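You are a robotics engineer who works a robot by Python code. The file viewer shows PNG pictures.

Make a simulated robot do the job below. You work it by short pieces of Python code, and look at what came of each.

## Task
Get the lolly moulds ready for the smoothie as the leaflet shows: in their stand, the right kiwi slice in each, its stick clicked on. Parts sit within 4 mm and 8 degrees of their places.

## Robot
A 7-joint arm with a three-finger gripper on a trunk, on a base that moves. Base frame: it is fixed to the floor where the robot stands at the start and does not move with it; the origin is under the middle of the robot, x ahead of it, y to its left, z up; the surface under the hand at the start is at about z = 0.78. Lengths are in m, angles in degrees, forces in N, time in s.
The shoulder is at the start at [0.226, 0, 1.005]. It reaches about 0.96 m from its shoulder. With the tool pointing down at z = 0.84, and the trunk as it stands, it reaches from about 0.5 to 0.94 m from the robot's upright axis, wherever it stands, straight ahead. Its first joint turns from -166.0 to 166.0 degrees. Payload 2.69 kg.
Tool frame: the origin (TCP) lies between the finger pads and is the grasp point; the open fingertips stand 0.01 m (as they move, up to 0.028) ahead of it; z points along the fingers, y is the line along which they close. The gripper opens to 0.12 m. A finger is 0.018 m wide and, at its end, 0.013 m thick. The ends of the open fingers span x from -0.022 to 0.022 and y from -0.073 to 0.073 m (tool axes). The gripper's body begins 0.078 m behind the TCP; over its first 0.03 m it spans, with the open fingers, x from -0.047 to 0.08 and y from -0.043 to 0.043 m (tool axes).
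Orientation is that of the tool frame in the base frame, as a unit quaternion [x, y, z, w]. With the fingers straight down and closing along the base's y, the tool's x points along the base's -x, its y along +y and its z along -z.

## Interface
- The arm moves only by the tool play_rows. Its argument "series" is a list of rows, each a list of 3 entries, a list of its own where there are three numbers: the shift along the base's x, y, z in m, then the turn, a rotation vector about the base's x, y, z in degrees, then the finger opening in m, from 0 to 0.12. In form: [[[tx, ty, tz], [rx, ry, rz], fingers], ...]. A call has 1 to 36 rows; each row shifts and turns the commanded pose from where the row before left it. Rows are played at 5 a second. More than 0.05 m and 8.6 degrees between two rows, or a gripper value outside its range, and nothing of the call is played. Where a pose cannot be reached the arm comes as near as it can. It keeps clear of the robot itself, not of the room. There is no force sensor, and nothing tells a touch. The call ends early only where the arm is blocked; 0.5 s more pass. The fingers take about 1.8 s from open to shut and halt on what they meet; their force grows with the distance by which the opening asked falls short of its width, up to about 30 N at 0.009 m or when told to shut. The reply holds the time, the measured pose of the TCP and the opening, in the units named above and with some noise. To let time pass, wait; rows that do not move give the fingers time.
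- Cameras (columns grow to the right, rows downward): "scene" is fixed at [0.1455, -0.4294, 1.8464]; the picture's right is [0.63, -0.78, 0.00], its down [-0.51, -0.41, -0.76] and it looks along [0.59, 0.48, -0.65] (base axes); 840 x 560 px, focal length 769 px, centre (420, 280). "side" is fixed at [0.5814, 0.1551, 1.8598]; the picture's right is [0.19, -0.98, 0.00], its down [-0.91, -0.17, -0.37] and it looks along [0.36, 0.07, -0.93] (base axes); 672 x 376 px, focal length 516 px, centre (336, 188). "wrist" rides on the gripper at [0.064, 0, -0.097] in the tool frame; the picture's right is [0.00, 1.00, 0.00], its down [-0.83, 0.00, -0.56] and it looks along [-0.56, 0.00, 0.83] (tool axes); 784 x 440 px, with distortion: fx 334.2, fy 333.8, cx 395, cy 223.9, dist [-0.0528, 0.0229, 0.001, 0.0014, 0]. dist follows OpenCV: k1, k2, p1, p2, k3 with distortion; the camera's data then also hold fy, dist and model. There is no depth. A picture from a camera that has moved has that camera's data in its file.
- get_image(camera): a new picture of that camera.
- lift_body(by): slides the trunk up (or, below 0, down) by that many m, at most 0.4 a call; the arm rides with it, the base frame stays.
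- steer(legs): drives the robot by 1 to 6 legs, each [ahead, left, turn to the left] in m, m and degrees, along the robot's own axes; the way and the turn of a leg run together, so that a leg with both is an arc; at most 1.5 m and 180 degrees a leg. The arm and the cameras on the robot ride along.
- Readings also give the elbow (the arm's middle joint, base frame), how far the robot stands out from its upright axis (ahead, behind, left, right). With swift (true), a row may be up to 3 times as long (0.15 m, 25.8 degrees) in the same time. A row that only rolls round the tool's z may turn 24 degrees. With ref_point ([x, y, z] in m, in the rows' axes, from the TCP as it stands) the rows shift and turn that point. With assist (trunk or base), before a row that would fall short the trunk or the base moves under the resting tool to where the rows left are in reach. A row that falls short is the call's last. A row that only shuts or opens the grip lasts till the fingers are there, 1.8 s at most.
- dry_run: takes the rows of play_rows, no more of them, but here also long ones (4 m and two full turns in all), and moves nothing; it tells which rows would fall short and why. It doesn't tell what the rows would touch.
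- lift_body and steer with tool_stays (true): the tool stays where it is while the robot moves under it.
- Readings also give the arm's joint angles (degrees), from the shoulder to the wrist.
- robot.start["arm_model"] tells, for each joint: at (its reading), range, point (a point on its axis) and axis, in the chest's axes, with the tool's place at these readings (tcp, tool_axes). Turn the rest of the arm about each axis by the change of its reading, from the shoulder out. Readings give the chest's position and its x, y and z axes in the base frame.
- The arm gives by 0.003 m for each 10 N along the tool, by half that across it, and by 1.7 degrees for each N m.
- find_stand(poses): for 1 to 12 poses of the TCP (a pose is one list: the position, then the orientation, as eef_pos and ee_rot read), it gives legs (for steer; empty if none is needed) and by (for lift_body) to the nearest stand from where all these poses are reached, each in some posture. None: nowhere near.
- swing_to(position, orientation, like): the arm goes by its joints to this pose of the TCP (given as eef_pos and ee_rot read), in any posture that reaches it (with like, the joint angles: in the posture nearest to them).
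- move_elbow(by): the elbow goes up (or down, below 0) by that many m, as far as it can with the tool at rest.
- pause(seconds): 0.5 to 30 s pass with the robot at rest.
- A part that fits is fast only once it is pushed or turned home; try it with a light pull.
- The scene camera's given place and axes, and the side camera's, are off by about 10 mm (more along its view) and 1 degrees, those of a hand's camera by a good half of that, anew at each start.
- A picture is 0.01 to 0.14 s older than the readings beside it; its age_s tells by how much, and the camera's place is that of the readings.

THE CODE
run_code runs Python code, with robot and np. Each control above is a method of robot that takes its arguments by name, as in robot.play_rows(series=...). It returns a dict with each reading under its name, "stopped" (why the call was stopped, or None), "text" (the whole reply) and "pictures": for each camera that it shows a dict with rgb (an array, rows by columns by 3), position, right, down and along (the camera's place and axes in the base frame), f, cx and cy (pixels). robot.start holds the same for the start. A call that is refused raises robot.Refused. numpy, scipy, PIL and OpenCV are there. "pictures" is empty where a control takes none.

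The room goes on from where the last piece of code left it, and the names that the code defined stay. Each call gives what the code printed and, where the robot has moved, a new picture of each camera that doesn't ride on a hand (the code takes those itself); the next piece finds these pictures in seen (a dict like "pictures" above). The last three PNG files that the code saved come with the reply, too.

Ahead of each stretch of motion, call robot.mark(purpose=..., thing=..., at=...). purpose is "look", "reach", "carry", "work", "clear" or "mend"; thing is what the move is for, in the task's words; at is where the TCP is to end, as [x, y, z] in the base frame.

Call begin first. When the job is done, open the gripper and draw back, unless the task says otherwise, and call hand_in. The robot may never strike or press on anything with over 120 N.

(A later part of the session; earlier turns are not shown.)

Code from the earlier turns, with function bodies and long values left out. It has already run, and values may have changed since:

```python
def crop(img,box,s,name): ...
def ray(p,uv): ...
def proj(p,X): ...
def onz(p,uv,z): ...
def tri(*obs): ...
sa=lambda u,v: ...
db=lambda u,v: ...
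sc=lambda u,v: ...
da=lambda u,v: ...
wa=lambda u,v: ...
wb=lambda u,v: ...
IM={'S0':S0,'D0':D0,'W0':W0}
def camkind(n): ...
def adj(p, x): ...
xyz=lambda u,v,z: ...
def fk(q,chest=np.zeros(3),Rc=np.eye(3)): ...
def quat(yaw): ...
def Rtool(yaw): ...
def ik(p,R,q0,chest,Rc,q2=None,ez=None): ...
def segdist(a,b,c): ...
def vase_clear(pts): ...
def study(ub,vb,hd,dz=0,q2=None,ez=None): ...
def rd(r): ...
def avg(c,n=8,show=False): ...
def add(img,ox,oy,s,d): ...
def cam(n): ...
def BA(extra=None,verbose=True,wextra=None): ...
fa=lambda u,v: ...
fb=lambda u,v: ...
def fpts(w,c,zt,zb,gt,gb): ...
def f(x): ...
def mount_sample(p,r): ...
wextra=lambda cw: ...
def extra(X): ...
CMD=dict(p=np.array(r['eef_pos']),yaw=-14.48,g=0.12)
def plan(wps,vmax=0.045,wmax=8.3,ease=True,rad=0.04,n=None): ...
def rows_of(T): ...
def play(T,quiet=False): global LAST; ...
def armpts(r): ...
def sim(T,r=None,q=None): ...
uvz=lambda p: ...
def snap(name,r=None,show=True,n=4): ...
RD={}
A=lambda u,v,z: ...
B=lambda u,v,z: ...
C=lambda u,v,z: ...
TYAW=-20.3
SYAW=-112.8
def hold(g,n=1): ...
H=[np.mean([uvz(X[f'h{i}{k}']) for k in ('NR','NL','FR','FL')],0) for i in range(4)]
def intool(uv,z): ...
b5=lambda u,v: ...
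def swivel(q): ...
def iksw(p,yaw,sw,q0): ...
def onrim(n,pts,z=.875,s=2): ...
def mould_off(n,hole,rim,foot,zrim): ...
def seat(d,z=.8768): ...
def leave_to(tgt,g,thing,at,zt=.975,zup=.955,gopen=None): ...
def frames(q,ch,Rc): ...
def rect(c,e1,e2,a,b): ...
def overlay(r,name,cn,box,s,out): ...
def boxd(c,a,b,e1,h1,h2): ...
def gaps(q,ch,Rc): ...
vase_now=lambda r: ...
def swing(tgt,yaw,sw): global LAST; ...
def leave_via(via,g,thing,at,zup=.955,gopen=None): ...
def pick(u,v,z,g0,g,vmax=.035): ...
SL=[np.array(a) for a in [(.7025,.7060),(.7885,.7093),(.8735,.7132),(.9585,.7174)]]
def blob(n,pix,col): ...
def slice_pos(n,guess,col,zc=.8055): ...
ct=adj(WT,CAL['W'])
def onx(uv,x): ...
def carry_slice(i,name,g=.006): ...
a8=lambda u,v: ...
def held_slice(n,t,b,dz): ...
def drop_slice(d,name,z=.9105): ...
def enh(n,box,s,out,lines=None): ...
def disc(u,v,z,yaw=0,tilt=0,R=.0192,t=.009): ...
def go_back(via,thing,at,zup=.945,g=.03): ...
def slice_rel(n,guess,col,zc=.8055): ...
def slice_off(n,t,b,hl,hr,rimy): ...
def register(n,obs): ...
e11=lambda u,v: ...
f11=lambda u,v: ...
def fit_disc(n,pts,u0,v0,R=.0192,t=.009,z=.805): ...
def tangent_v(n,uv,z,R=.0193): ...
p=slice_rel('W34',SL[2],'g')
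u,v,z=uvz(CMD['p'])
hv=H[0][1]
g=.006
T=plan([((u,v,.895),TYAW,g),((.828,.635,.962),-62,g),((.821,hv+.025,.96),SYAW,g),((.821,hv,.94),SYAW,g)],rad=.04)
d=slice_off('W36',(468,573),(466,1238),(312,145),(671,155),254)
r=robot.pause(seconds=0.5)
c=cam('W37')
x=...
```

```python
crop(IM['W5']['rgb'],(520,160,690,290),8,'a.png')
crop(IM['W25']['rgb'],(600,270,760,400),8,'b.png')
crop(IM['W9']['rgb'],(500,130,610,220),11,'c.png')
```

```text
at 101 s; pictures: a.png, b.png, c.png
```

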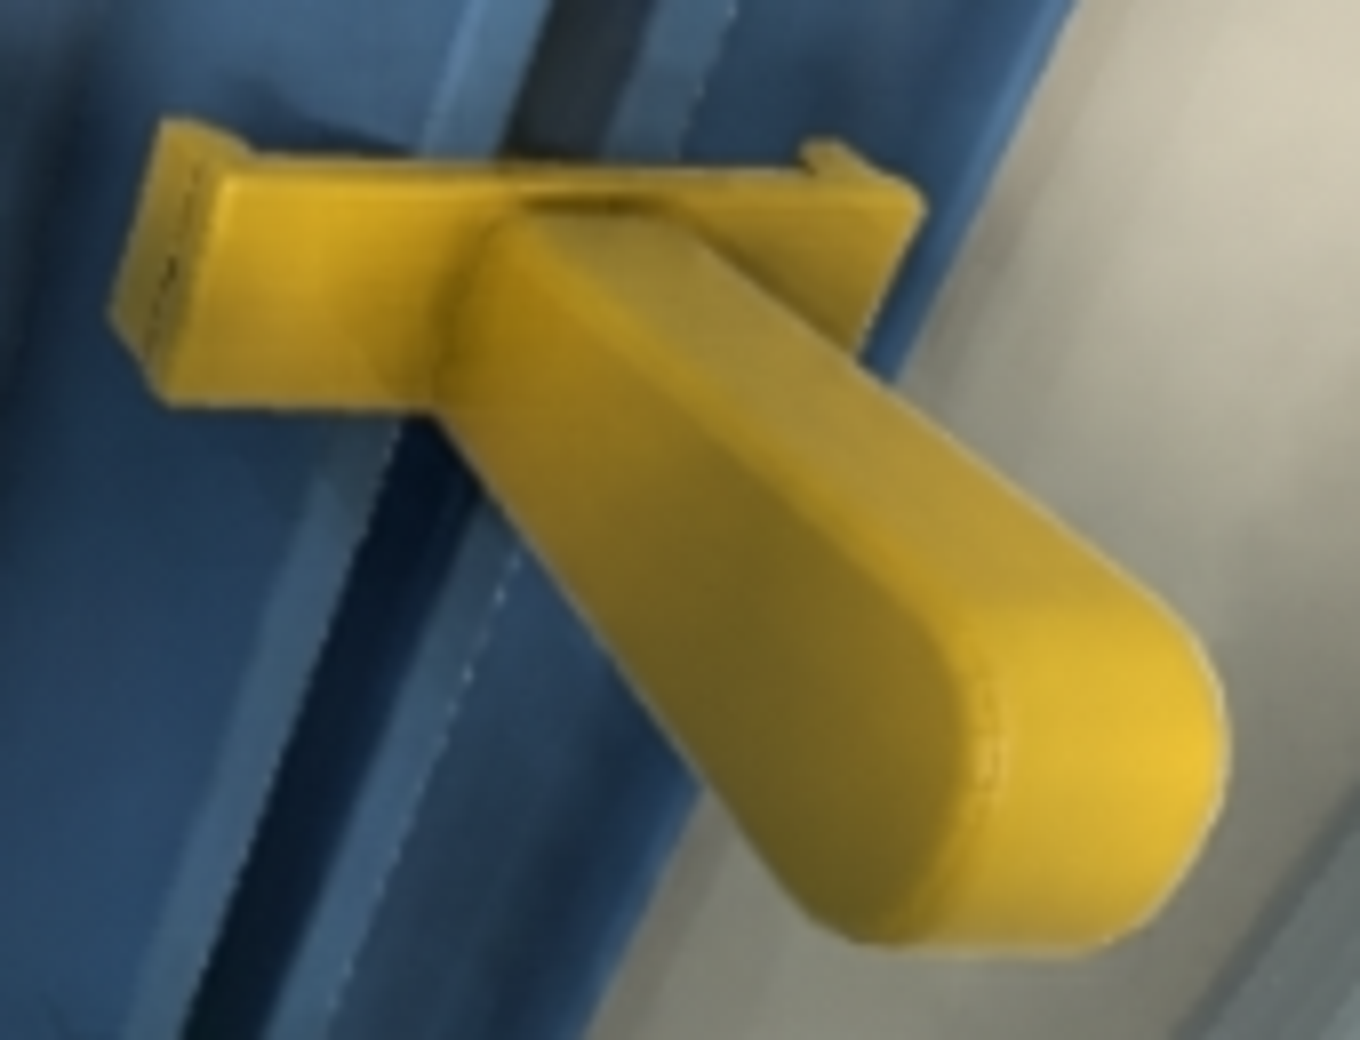

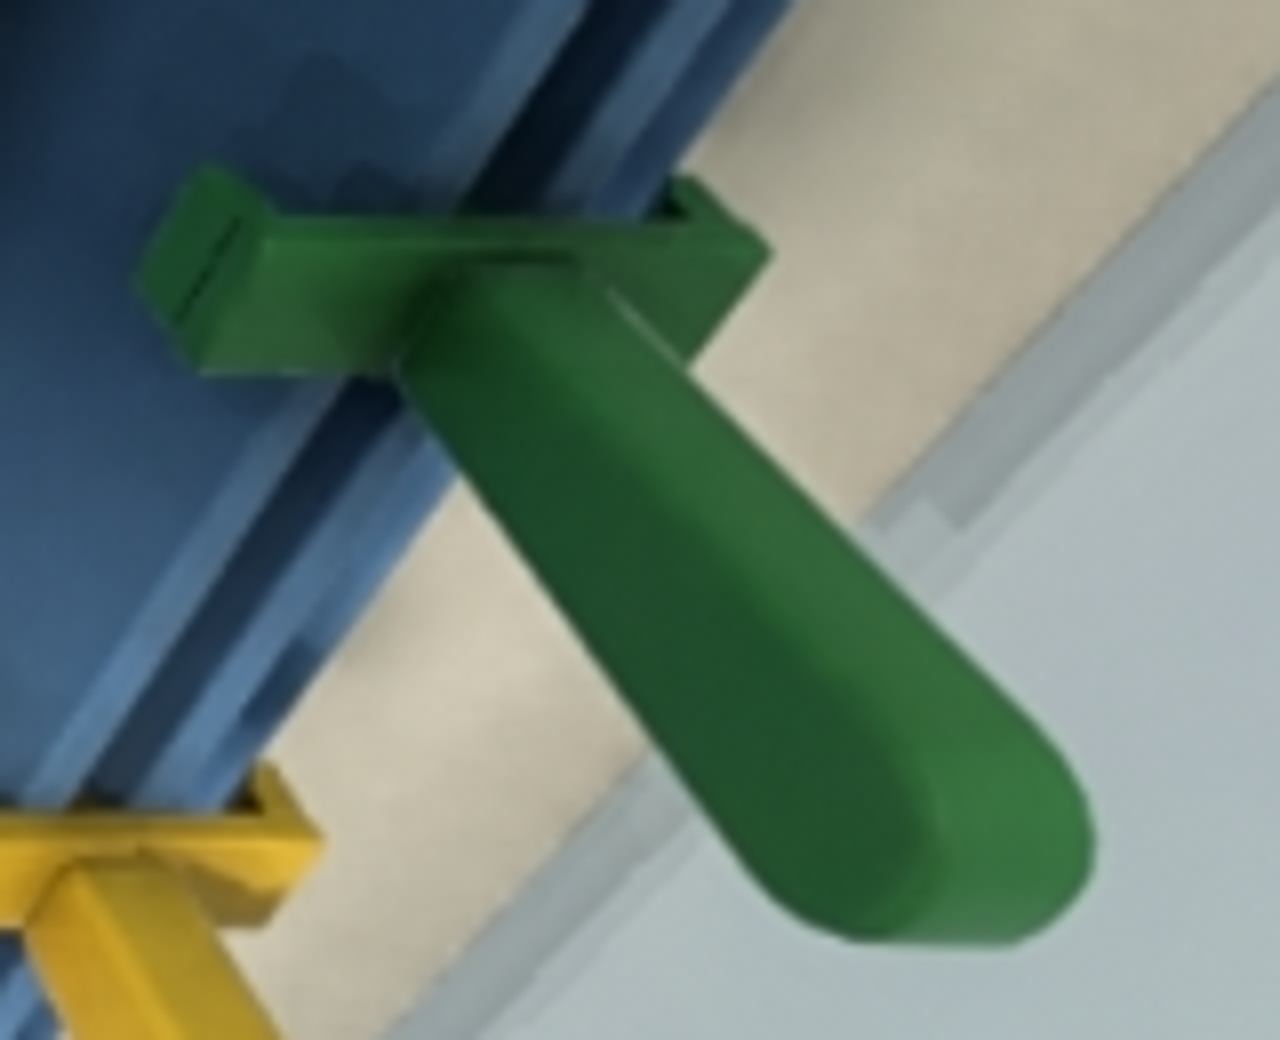

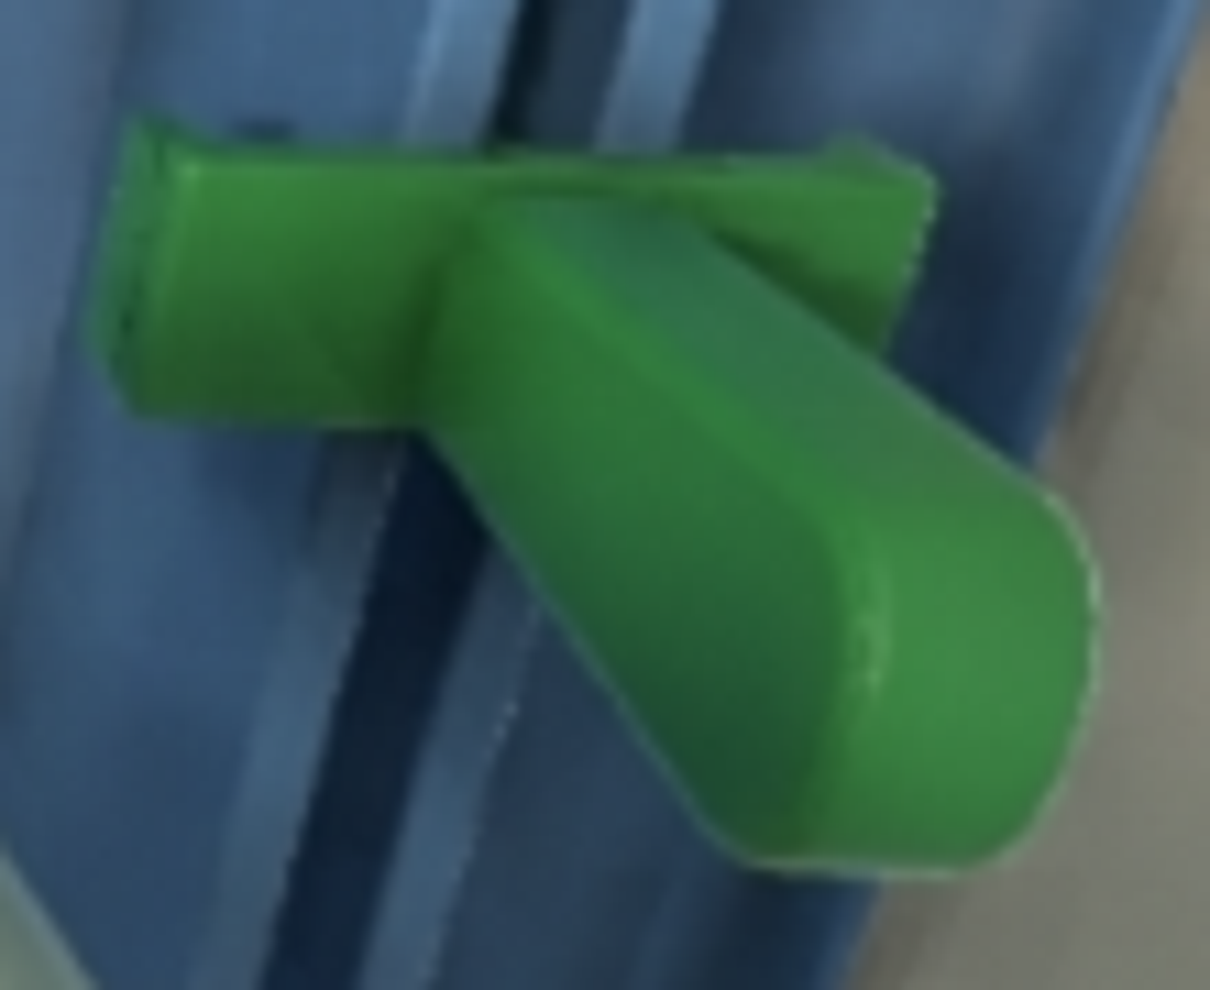

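```python
w25=lambda u,v:(cam('W25'),(600+u/8,270+v/8));w9=lambda u,v:(cam('W9'),(500+u/11,130+v/11));w3=lambda u,v:(cam('W3'),(460+u/4.5,v/4.5))
w5=lambda u,v:(cam('W5'),(520+u/8,160+v/8));w4=lambda u,v:(cam('W4'),(490+u/8,55+v/8))
for k,o in dict(NR=(w25(270,242),w9(180,168),w3(693,570)),FR=(w25(198,375),w9(140,416),w3(668,660)),NL=(w25(776,252),w9(940,182),w3(942,580)),hookNR=(w25(203,162),w9(135,115),w3(663,560)),hookFR=(w25(133,282),w9(88,345),w3(635,635)),hookNL=(w25(695,176),w9(875,137)),top=(w25(1010,850),w9(985,660),w3(1030,712))).items():
    P_,e=tri(*o);print(k,uvz(P_),e)
for k,o in dict(NR=(w5(228,180),w4(208,682)),FR=(w5(168,405),w4(172,866),w3(875,87)),NL=(w5(928,200),w4(736,705)),hookNL=(w5(835,138),w4(685,668)),hookNLi=(w5(800,148),w4(657,672))).items():
    print('k0',k,[uvz(onz(c_,uv,.8385 if k[0]!='h' else .831)) for c_,uv in o])
for n,pts in (('W13',[(1029,283),(1171,286),(1024,329)]),('W17',[(1032,286),(1173,289),(1027,332)])):
    print(n,[uvz(onz(cam(n),(a/2,b/2),.8385)) for a,b in pts])
```

```text
NR [0.7756 0.8717 0.8332] [0.0011, 0.0015, 0.0005]
FR [0.7908 0.8729 0.834 ] [0.0007, 0.0011, 0.0007]
NL [0.7739 0.9149 0.8327] [0.0007, 0.001, 0.0003]
hookNR [0.7766 0.8723 0.823 ] [0.001, 0.0013, 0.0005]
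hookFR [0.7904 0.8724 0.8239] [0.0007, 0.0012, 0.0006]
hookNL [0.7749 0.9158 0.8228] [0.0007, 0.0007]
top [0.7785 0.8946 0.8833] [0.0008, 0.0013, 0.0004]
k0 NR [array([0.6878, 0.8656, 0.8385]), array([0.6886, 0.866 , 0.8385])]
k0 FR [array([0.703 , 0.8668, 0.8385]), array([0.7041, 0.8671, 0.8385]), array([0.7058, 0.8654, 0.8385])]
k0 NL [array([0.6858, 0.9071, 0.8385]), array([0.6871, 0.9083, 0.8385])]
k0 hookNL [array([0.6856, 0.9057, 0.831 ]), array([0.6868, 0.9074, 0.831 ])]
k0 hookNLi [array([0.6864, 0.9039, 0.831 ]), array([0.6873, 0.9052, 0.831 ])]
W13 [array([0.8605, 0.872 , 0.8385]), array([0.8583, 0.9152, 0.8385]), array([0.8754, 0.8742, 0.8385])]
W17 [array([0.9448, 0.8763, 0.8385]), array([0.9426, 0.9191, 0.8385]), array([0.9595, 0.8785, 0.8385])]
at 101 s; pictures: none, as the robot has not moved
```

```python
K=[np.array(a) for a in [(.697,.8895),(.7825,.8935),(.868,.8975),(.9535,.9015)]]
r=go_back([((.825,.64,.965),-62,.032),((.81,.76,.975),-33,.034)],'green stick',xyz(*K[1],.876))
r=swing((*K[1],.94),TYAW,60);snap('W38');crop(IM['W38']['rgb'],(325,90,445,260),8,'a.png')
```

```text
stopped None t 103.8 tcp uvz [0.8115 0.7606 0.9747] rot [ -0.22  -0.06 -32.77] gap 0.0329
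  q [28.8, 106.9, -76.9, 103.4, -70.3, 98.5, -83.5] elbow [0.7591 0.4099 1.1477] base [0.3666, 0.3447, -14.3] chest [0.4861, 0.3138, 1.0333]
  cmd [0.81  0.76  0.975] -33.0 err mm [ 1.5  0.6 -0.3] vase [0.13  0.167 0.209] rows 12
like [  7.5 119.4 -98.4  91.1 -60.4  82.2 -94.7] sw 63
[[0.81  0.76  0.974 0.08 ]
 [0.804 0.784 0.965 0.075]
 [0.799 0.807 0.957 0.071]
 [0.794 0.83  0.95  0.07 ]
 [0.789 0.851 0.945 0.071]
 [0.785 0.872 0.941 0.075]
 [0.782 0.893 0.938 0.08 ]]
stopped None t 105.4 tcp uvz [0.7827 0.8949 0.9402] rot [  0.07   0.25 -20.39] gap 0.0329
  q [7.9, 114.8, -93.8, 90.8, -65.0, 86.2, -92.7] elbow [0.7516 0.5372 1.1857] base [0.3667, 0.3447, -14.3] chest [0.4863, 0.3143, 1.0357]
swivel 69.38043026382239 gaps [0.07  0.115 0.1  ] err [0.2 1.4 0.2]
at 105 s; pictures: scene, side, w.png, a.png
```

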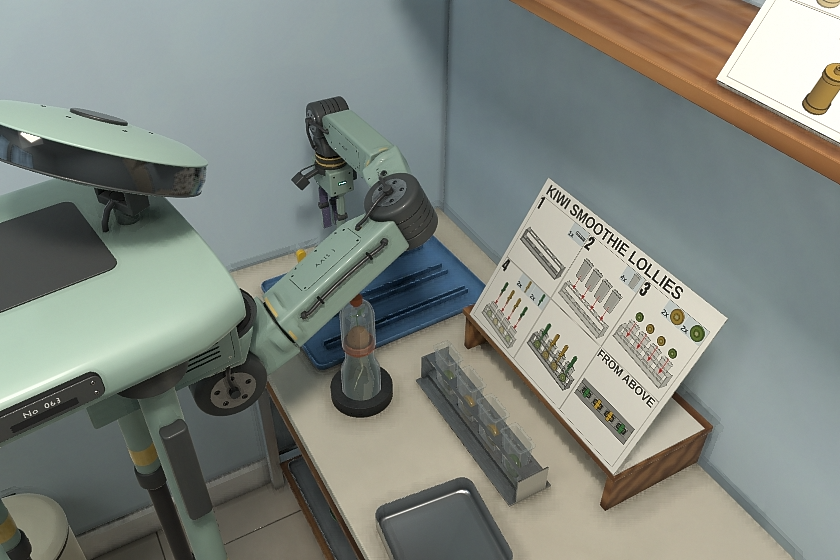

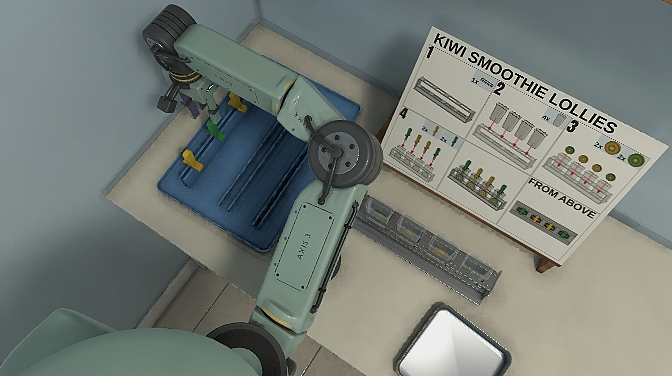

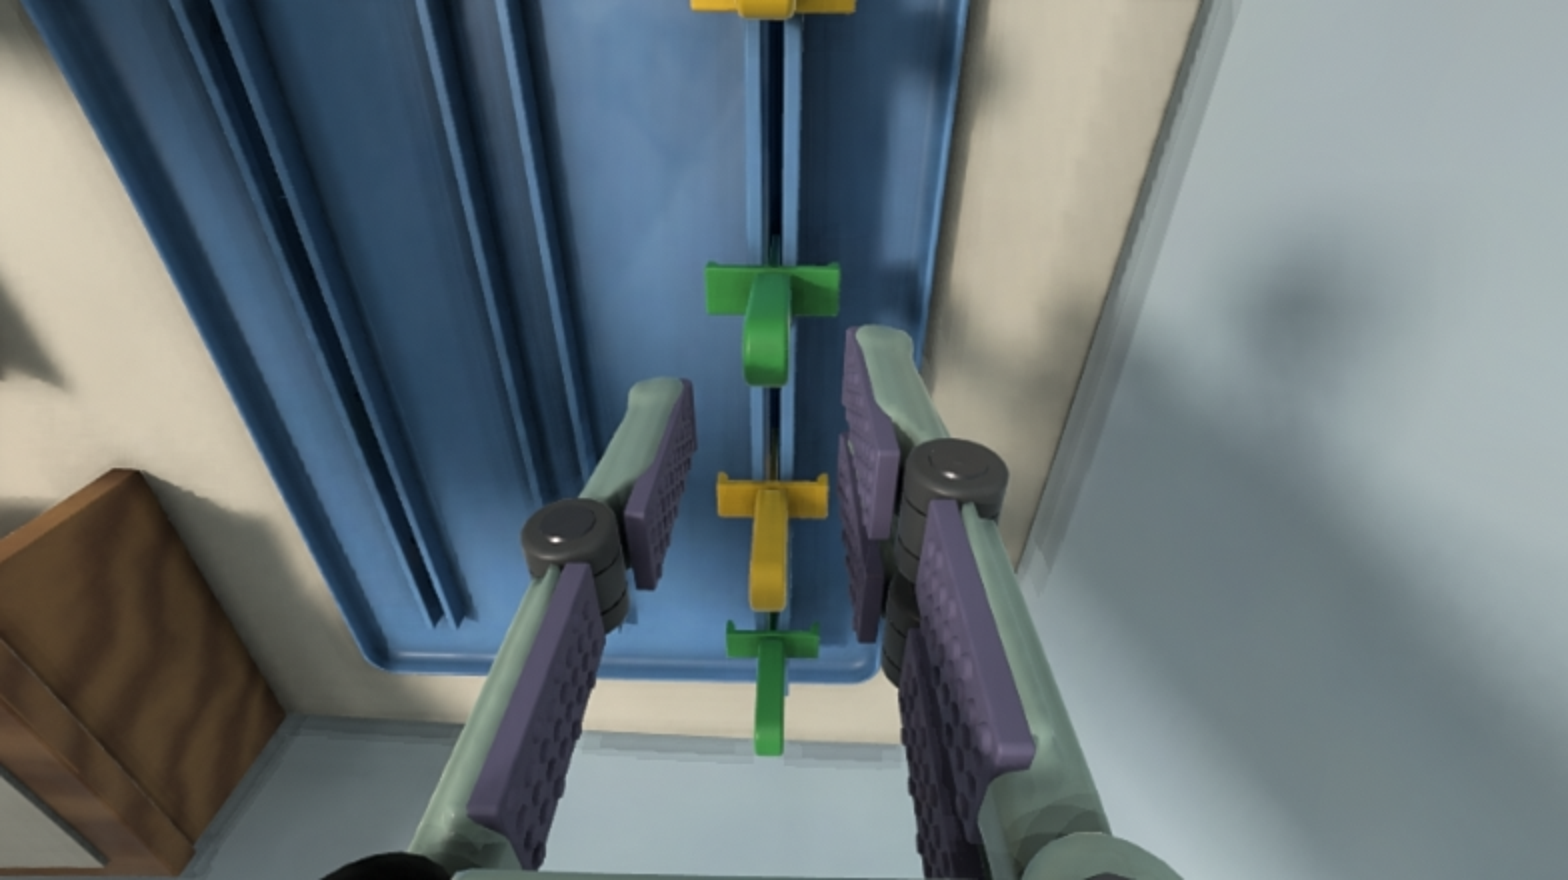

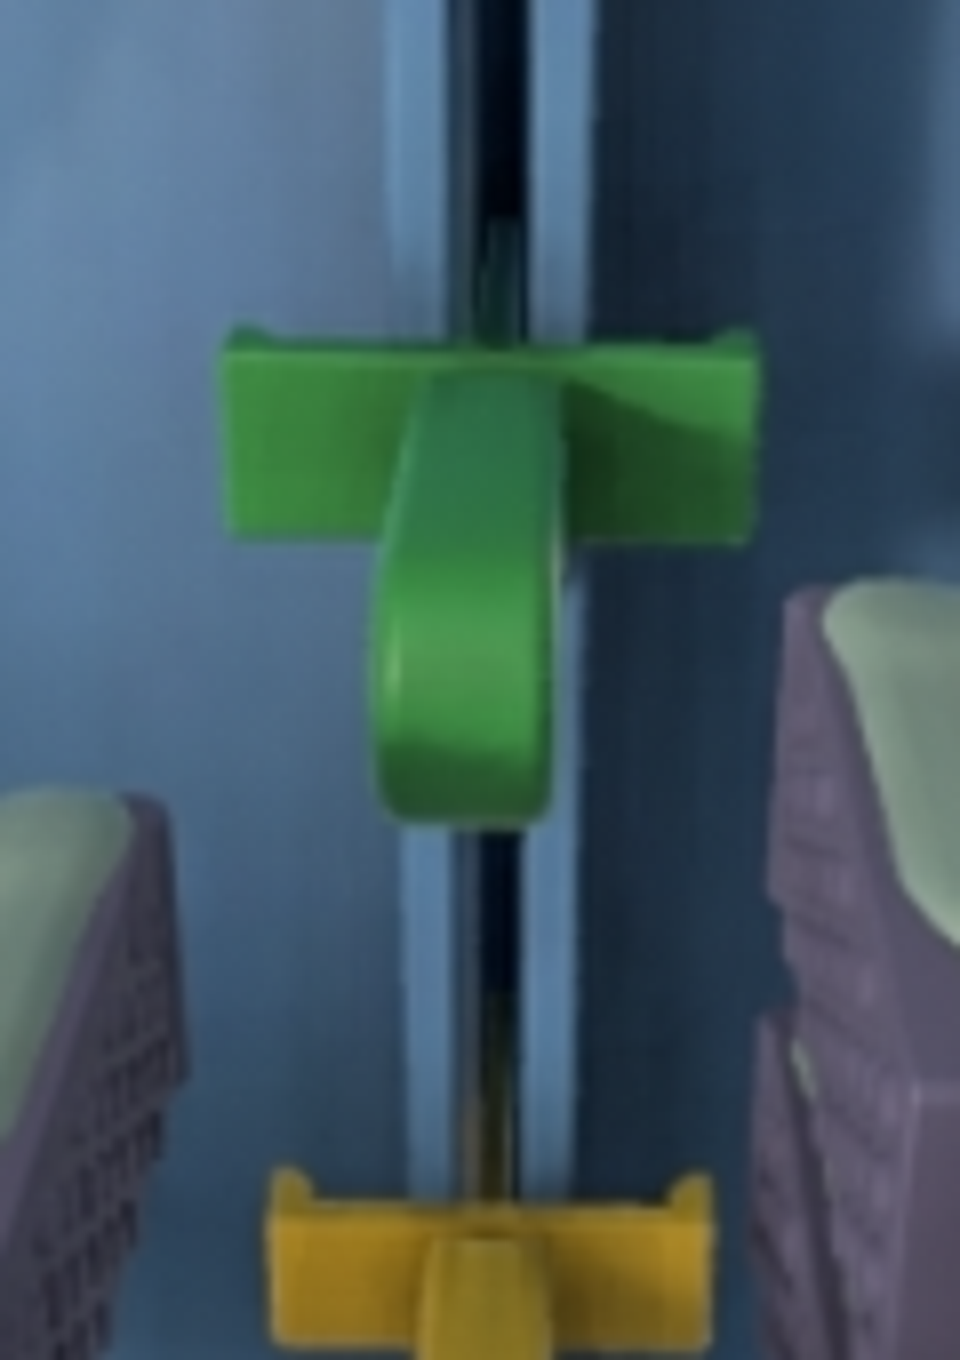

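```python
w38=lambda u,v:(cam('W38'),a8(u,v))
for k,o in dict(NR=(w25(270,242),w9(180,168),w3(693,570),w38(224,357)),FR=(w25(198,375),w9(140,416),w3(668,660),w38(229,538)),NL=(w25(776,252),w9(940,182),w3(942,580),w38(761,361))).items():
    P_,e=tri(*o);print(k,uvz(P_),e)
def bar_rel(n,pts,zb=.8350):
    P_=np.array([intool(a8(*p),CMD['p'][2]-zb) for p in pts]);c_=P_.mean(0)
    e1=(P_[1]-P_[0]+P_[3]-P_[2])/2
    print('bar',c_*1000,'len',np.linalg.norm(e1)*1000,'wid',np.linalg.norm(P_[0]+P_[1]-P_[2]-P_[3])*500,'yaw',np.degrees(np.arctan2(e1[0],e1[1])))
    return uvz(CMD['p'])[:2]+uvz(Rtool(CMD['yaw'])@[c_[0],c_[1],0])[:2]
p=bar_rel('W38',[(222,356),(761,361),(229,538),(753,545)]);print(p)
o,d_=ray(ct,a8(505,216))
for xx in (.005,.006): print('blade bottom z',CMD['p'][2]-(o+d_*(xx-o[0])/d_[0])[2])
print('handle',intool(a8(372,660),.94-.886),intool(a8(555,660),.94-.886),intool(a8(465,826),.94-.882))
```

```text
NR [0.776  0.8717 0.8332] [0.0013, 0.0013, 0.0007, 0.0009]
FR [0.7908 0.8724 0.8346] [0.0011, 0.0008, 0.0008, 0.0009]
NL [0.774  0.9147 0.8329] [0.001, 0.0008, 0.0004, 0.0007]
bar [ -0.0044  -1.2869 105.    ] len 42.973963360772245 wid 15.513628305001658 yaw 0.30494670027574106
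[0.7826 0.8922]
blade bottom z 0.7857292383900036
blade bottom z 0.789236074235455
handle [ 0.0052 -0.0073  0.054 ] [0.0054 0.0043 0.054 ] [-0.0089 -0.0016  0.058 ]
at 105 s; pictures: none, as the robot has not moved
```

```python
GK=.002
r=pick(p[0]+.0004,p[1],.876,.028,GK);snap('W39',show=False);crop(IM['W39']['rgb'],(325,120,445,290),7,'b.png')
assert .006<r['finger_gap']<.013
def carry_stick(i,name):
    u,v,z=uvz(CMD['p']);hv=H[i][1];g=GK
    robot.mark(purpose='carry',thing=name,at=[float(a) for a in xyz(.822,hv,.92)])
    T=plan([((u,v,.975),TYAW,g),((.828,max(.66,hv+.19),1.0),-62,g),((.822,hv+.008,.998),SYAW,g),((.822,hv-.001,.938),SYAW,g)],rad=.03)
    t=robot.dry_run(series=rows_of(T))['text'];assert 'every row' in t,t
    print(np.array([np.r_[uvz(a),a[3]] for a in T]).round(3)[[0,1,2,3,4,-5,-4,-3,-2,-1]])
    return play(T)
r=carry_stick(3,'green stick');snap('W40');crop(IM['W40']['rgb'],(325,90,445,260),8,'a.png')
```

```text
stopped None t 107.2 tcp uvz [0.7841 0.8932 0.8759] rot [ -0.15   0.21 -20.51] gap 0.012
  q [8.0, 108.5, -96.2, 93.9, -71.6, 83.0, -90.1] elbow [0.7695 0.5335 1.1459] base [0.3667, 0.3447, -14.3] chest [0.487, 0.3138, 1.0342]
  cmd [0.783  0.8922 0.876 ] -20.3 err mm [ 1.2  1.  -0.1] vase [0.088 0.141 0.319] rows 4
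swivel 72.25486491633347 [0.04  0.088 0.072]
[[   0.783    0.892    0.898  -20.3  ]
 [   0.783    0.892    0.937  -20.3  ]
 [   0.786    0.876    0.975  -23.216]
 [   0.794    0.834    0.981  -30.83 ]
 [   0.803    0.791    0.986  -38.515]
 [   0.823    0.355    0.998 -102.208]
 [   0.823    0.312    0.998 -107.994]
 [   0.822    0.274    0.981 -112.564]
 [   0.822    0.268    0.951 -112.8  ]
 [   0.822    0.266    0.938 -112.8  ]]
stopped None t 111.5 tcp uvz [0.8208 0.2654 0.9381] rot [  -0.13    0.22 -112.84] gap 0.012
  q [94.6, 102.9, -78.5, 108.2, -73.9, 96.7, -65.8] elbow [0.4845 0.1485 1.1208] base [0.3667, 0.3447, -14.3] chest [0.4866, 0.314, 1.0358]
  cmd [0.822  0.2661 0.938 ] -112.8 err mm [-1.2 -0.7  0.1] vase [0.228 0.332 0.29 ] rows 19
at 111 s; pictures: scene, side, b.png, w.png, a.png
```

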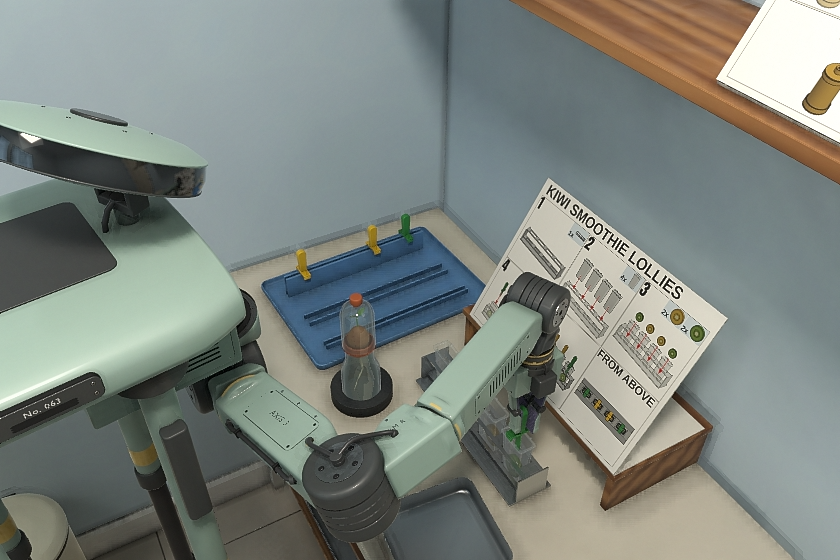

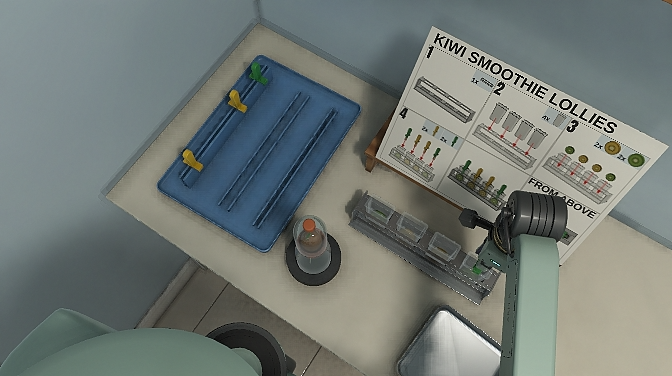

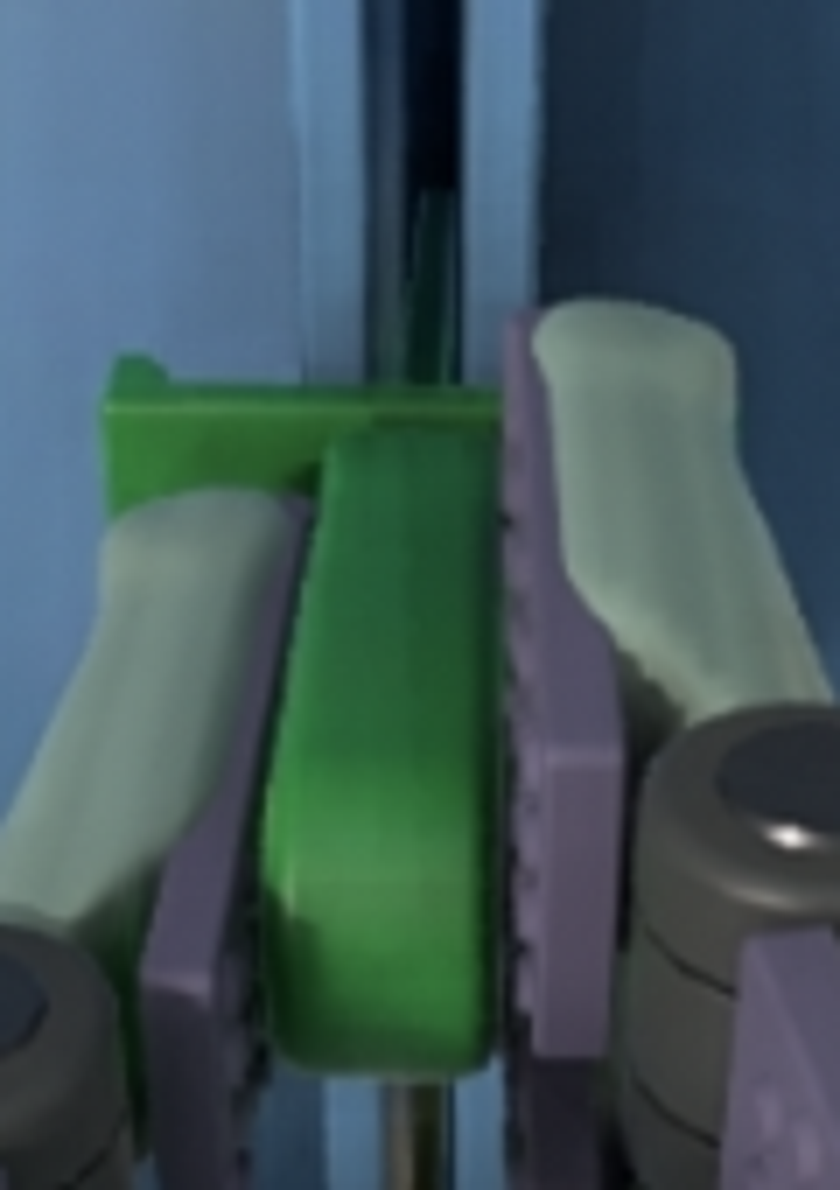

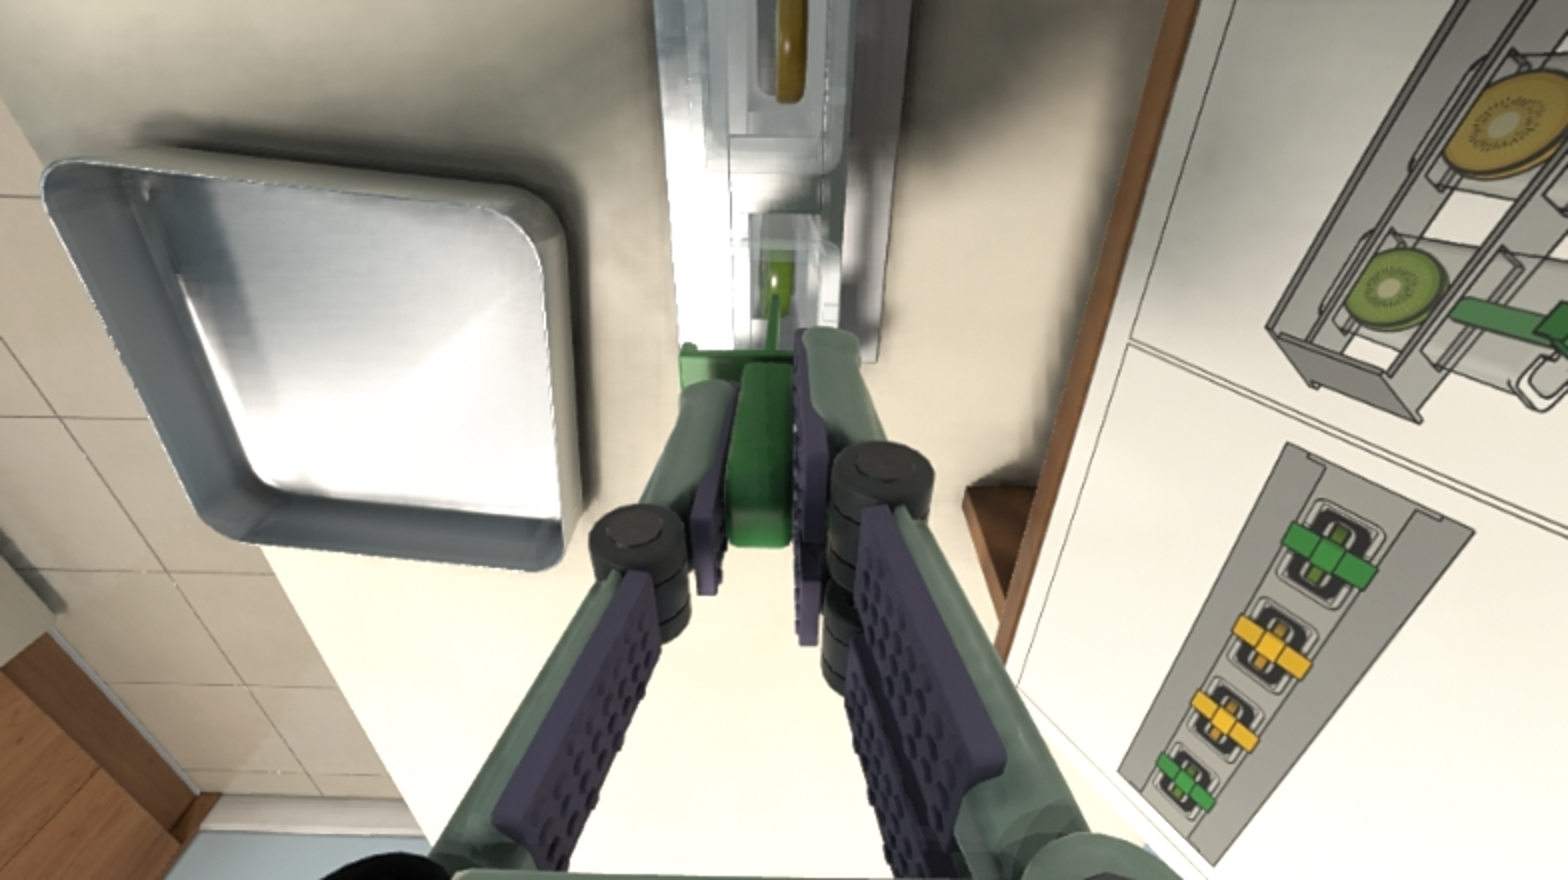

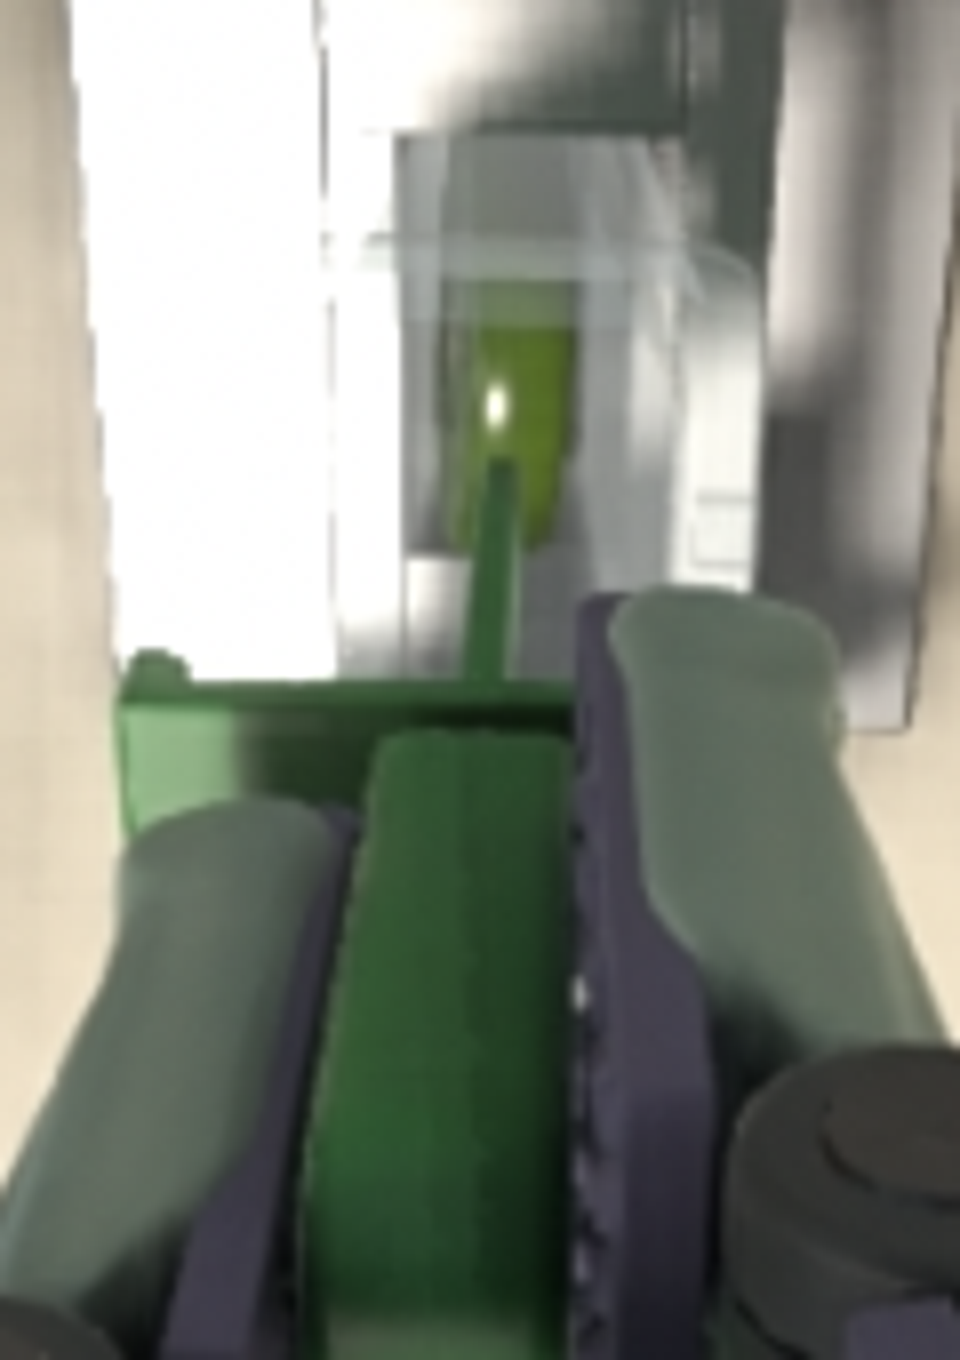

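```python
def stick_off(n,barL,barM,rimy,rimx,dzb=.0423):
    c=cam(n);zt=RD[n]['eef_pos'][2]
    bl=uvz(onz(c,a8(*barL),zt-dzb));bm=uvz(onz(c,a8(*barM),zt-dzb));b=np.array([bl[0]+.0215,bm[1]-.0077])
    print('tool',intool(a8(*barL),dzb)*1000,intool(a8(*barM),dzb)*1000)
    rn=uvz(onz(c,a8(500,rimy),.874));rs=uvz(onz(c,a8(*rimx),.875));m=np.array([rs[0]-.0173,rn[1]-.0300])
    print('bar',b,'rim',m,'d',(m-b)*1000);return m-b
d=stick_off('W40',(120,704),(480,708),237,(757,400))
c=cam('W40');print('lug',[uvz(onz(c,a8(725,y),z)) for y,z in ((497,.875),(530,.879),(566,.879))])
print('ref lug', [intool(b5(*a),z) for a,z in (((365,468),.002),((635,733),.001),((635,775),-.003),((635,822),-.003),((610,1063),.001),((610,1120),-.003),((610,1157),-.003),((368,1297),.001))])
enh('W40',(340,0,440,100),12,'a.png')
```

```text
tool [  7.5271 -21.5385  42.3   ] [ 7.6368 -0.0504 42.3   ]
bar [0.8221 0.2658] rim [0.8216 0.2653] d [-0.4512 -0.5079]
lug [array([0.8372, 0.2789, 0.875 ]), array([0.8371, 0.2783, 0.879 ]), array([0.8373, 0.2758, 0.879 ])]
ref lug [array([0.0297, 0.    , 0.002 ]), array([0.0144, 0.015 , 0.001 ]), array([ 0.0142,  0.0147, -0.003 ]), array([ 0.0111,  0.0149, -0.003 ]), array([-0.0097,  0.0149,  0.001 ]), array([-0.0108,  0.0148, -0.003 ]), array([-0.0138,  0.0149, -0.003 ]), array([-0.0307, -0.0002,  0.001 ])]
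at 111 s; pictures: a.png
```

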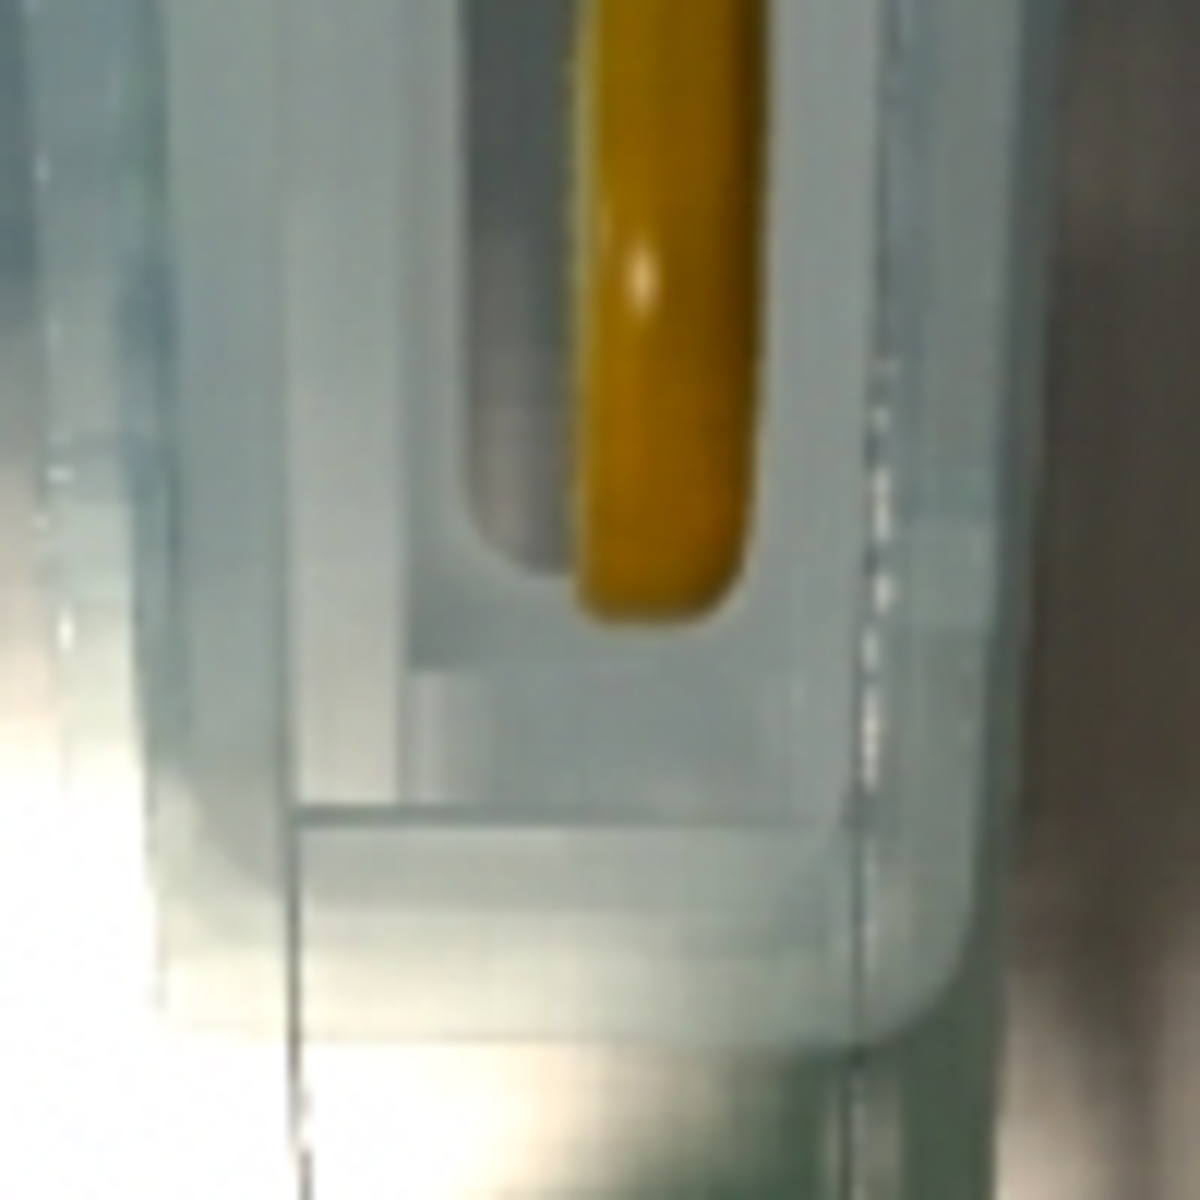

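```python
def press(d,name,z=.9155):
    u,v,_=uvz(CMD['p'])
    robot.mark(purpose='work',thing=name,at=[float(a) for a in xyz(u+d[0],v+d[1],.9205)])
    zs=[.932,.926,.921,.918,z,z]
    T=np.array([np.r_[xyz(u+d[0],v+d[1],a),SYAW,GK] for a in zs])
    return play(T)
r=press(d,'green stick');snap('W41');crop(IM['W41']['rgb'],(325,90,445,260),8,'a.png')
S3=avg('scene',8);crop(S3['rgb'],(480,385,560,485),12,'b.png')
```

```text
stopped None t 112.7 tcp uvz [0.8206 0.2667 0.9212] rot [   0.13    0.19 -112.59] gap 0.012
  q [94.7, 101.7, -79.9, 109.2, -75.5, 95.4, -65.5] elbow [0.4837 0.147  1.1119] base [0.3666, 0.3447, -14.3] chest [0.4864, 0.3145, 1.0362]
  cmd [0.8215 0.2656 0.9155] -112.8 err mm [-0.9  1.   5.7] vase [0.228 0.325 0.289] rows 6
at 113 s; pictures: scene, side, w.png, a.png, b.png
```

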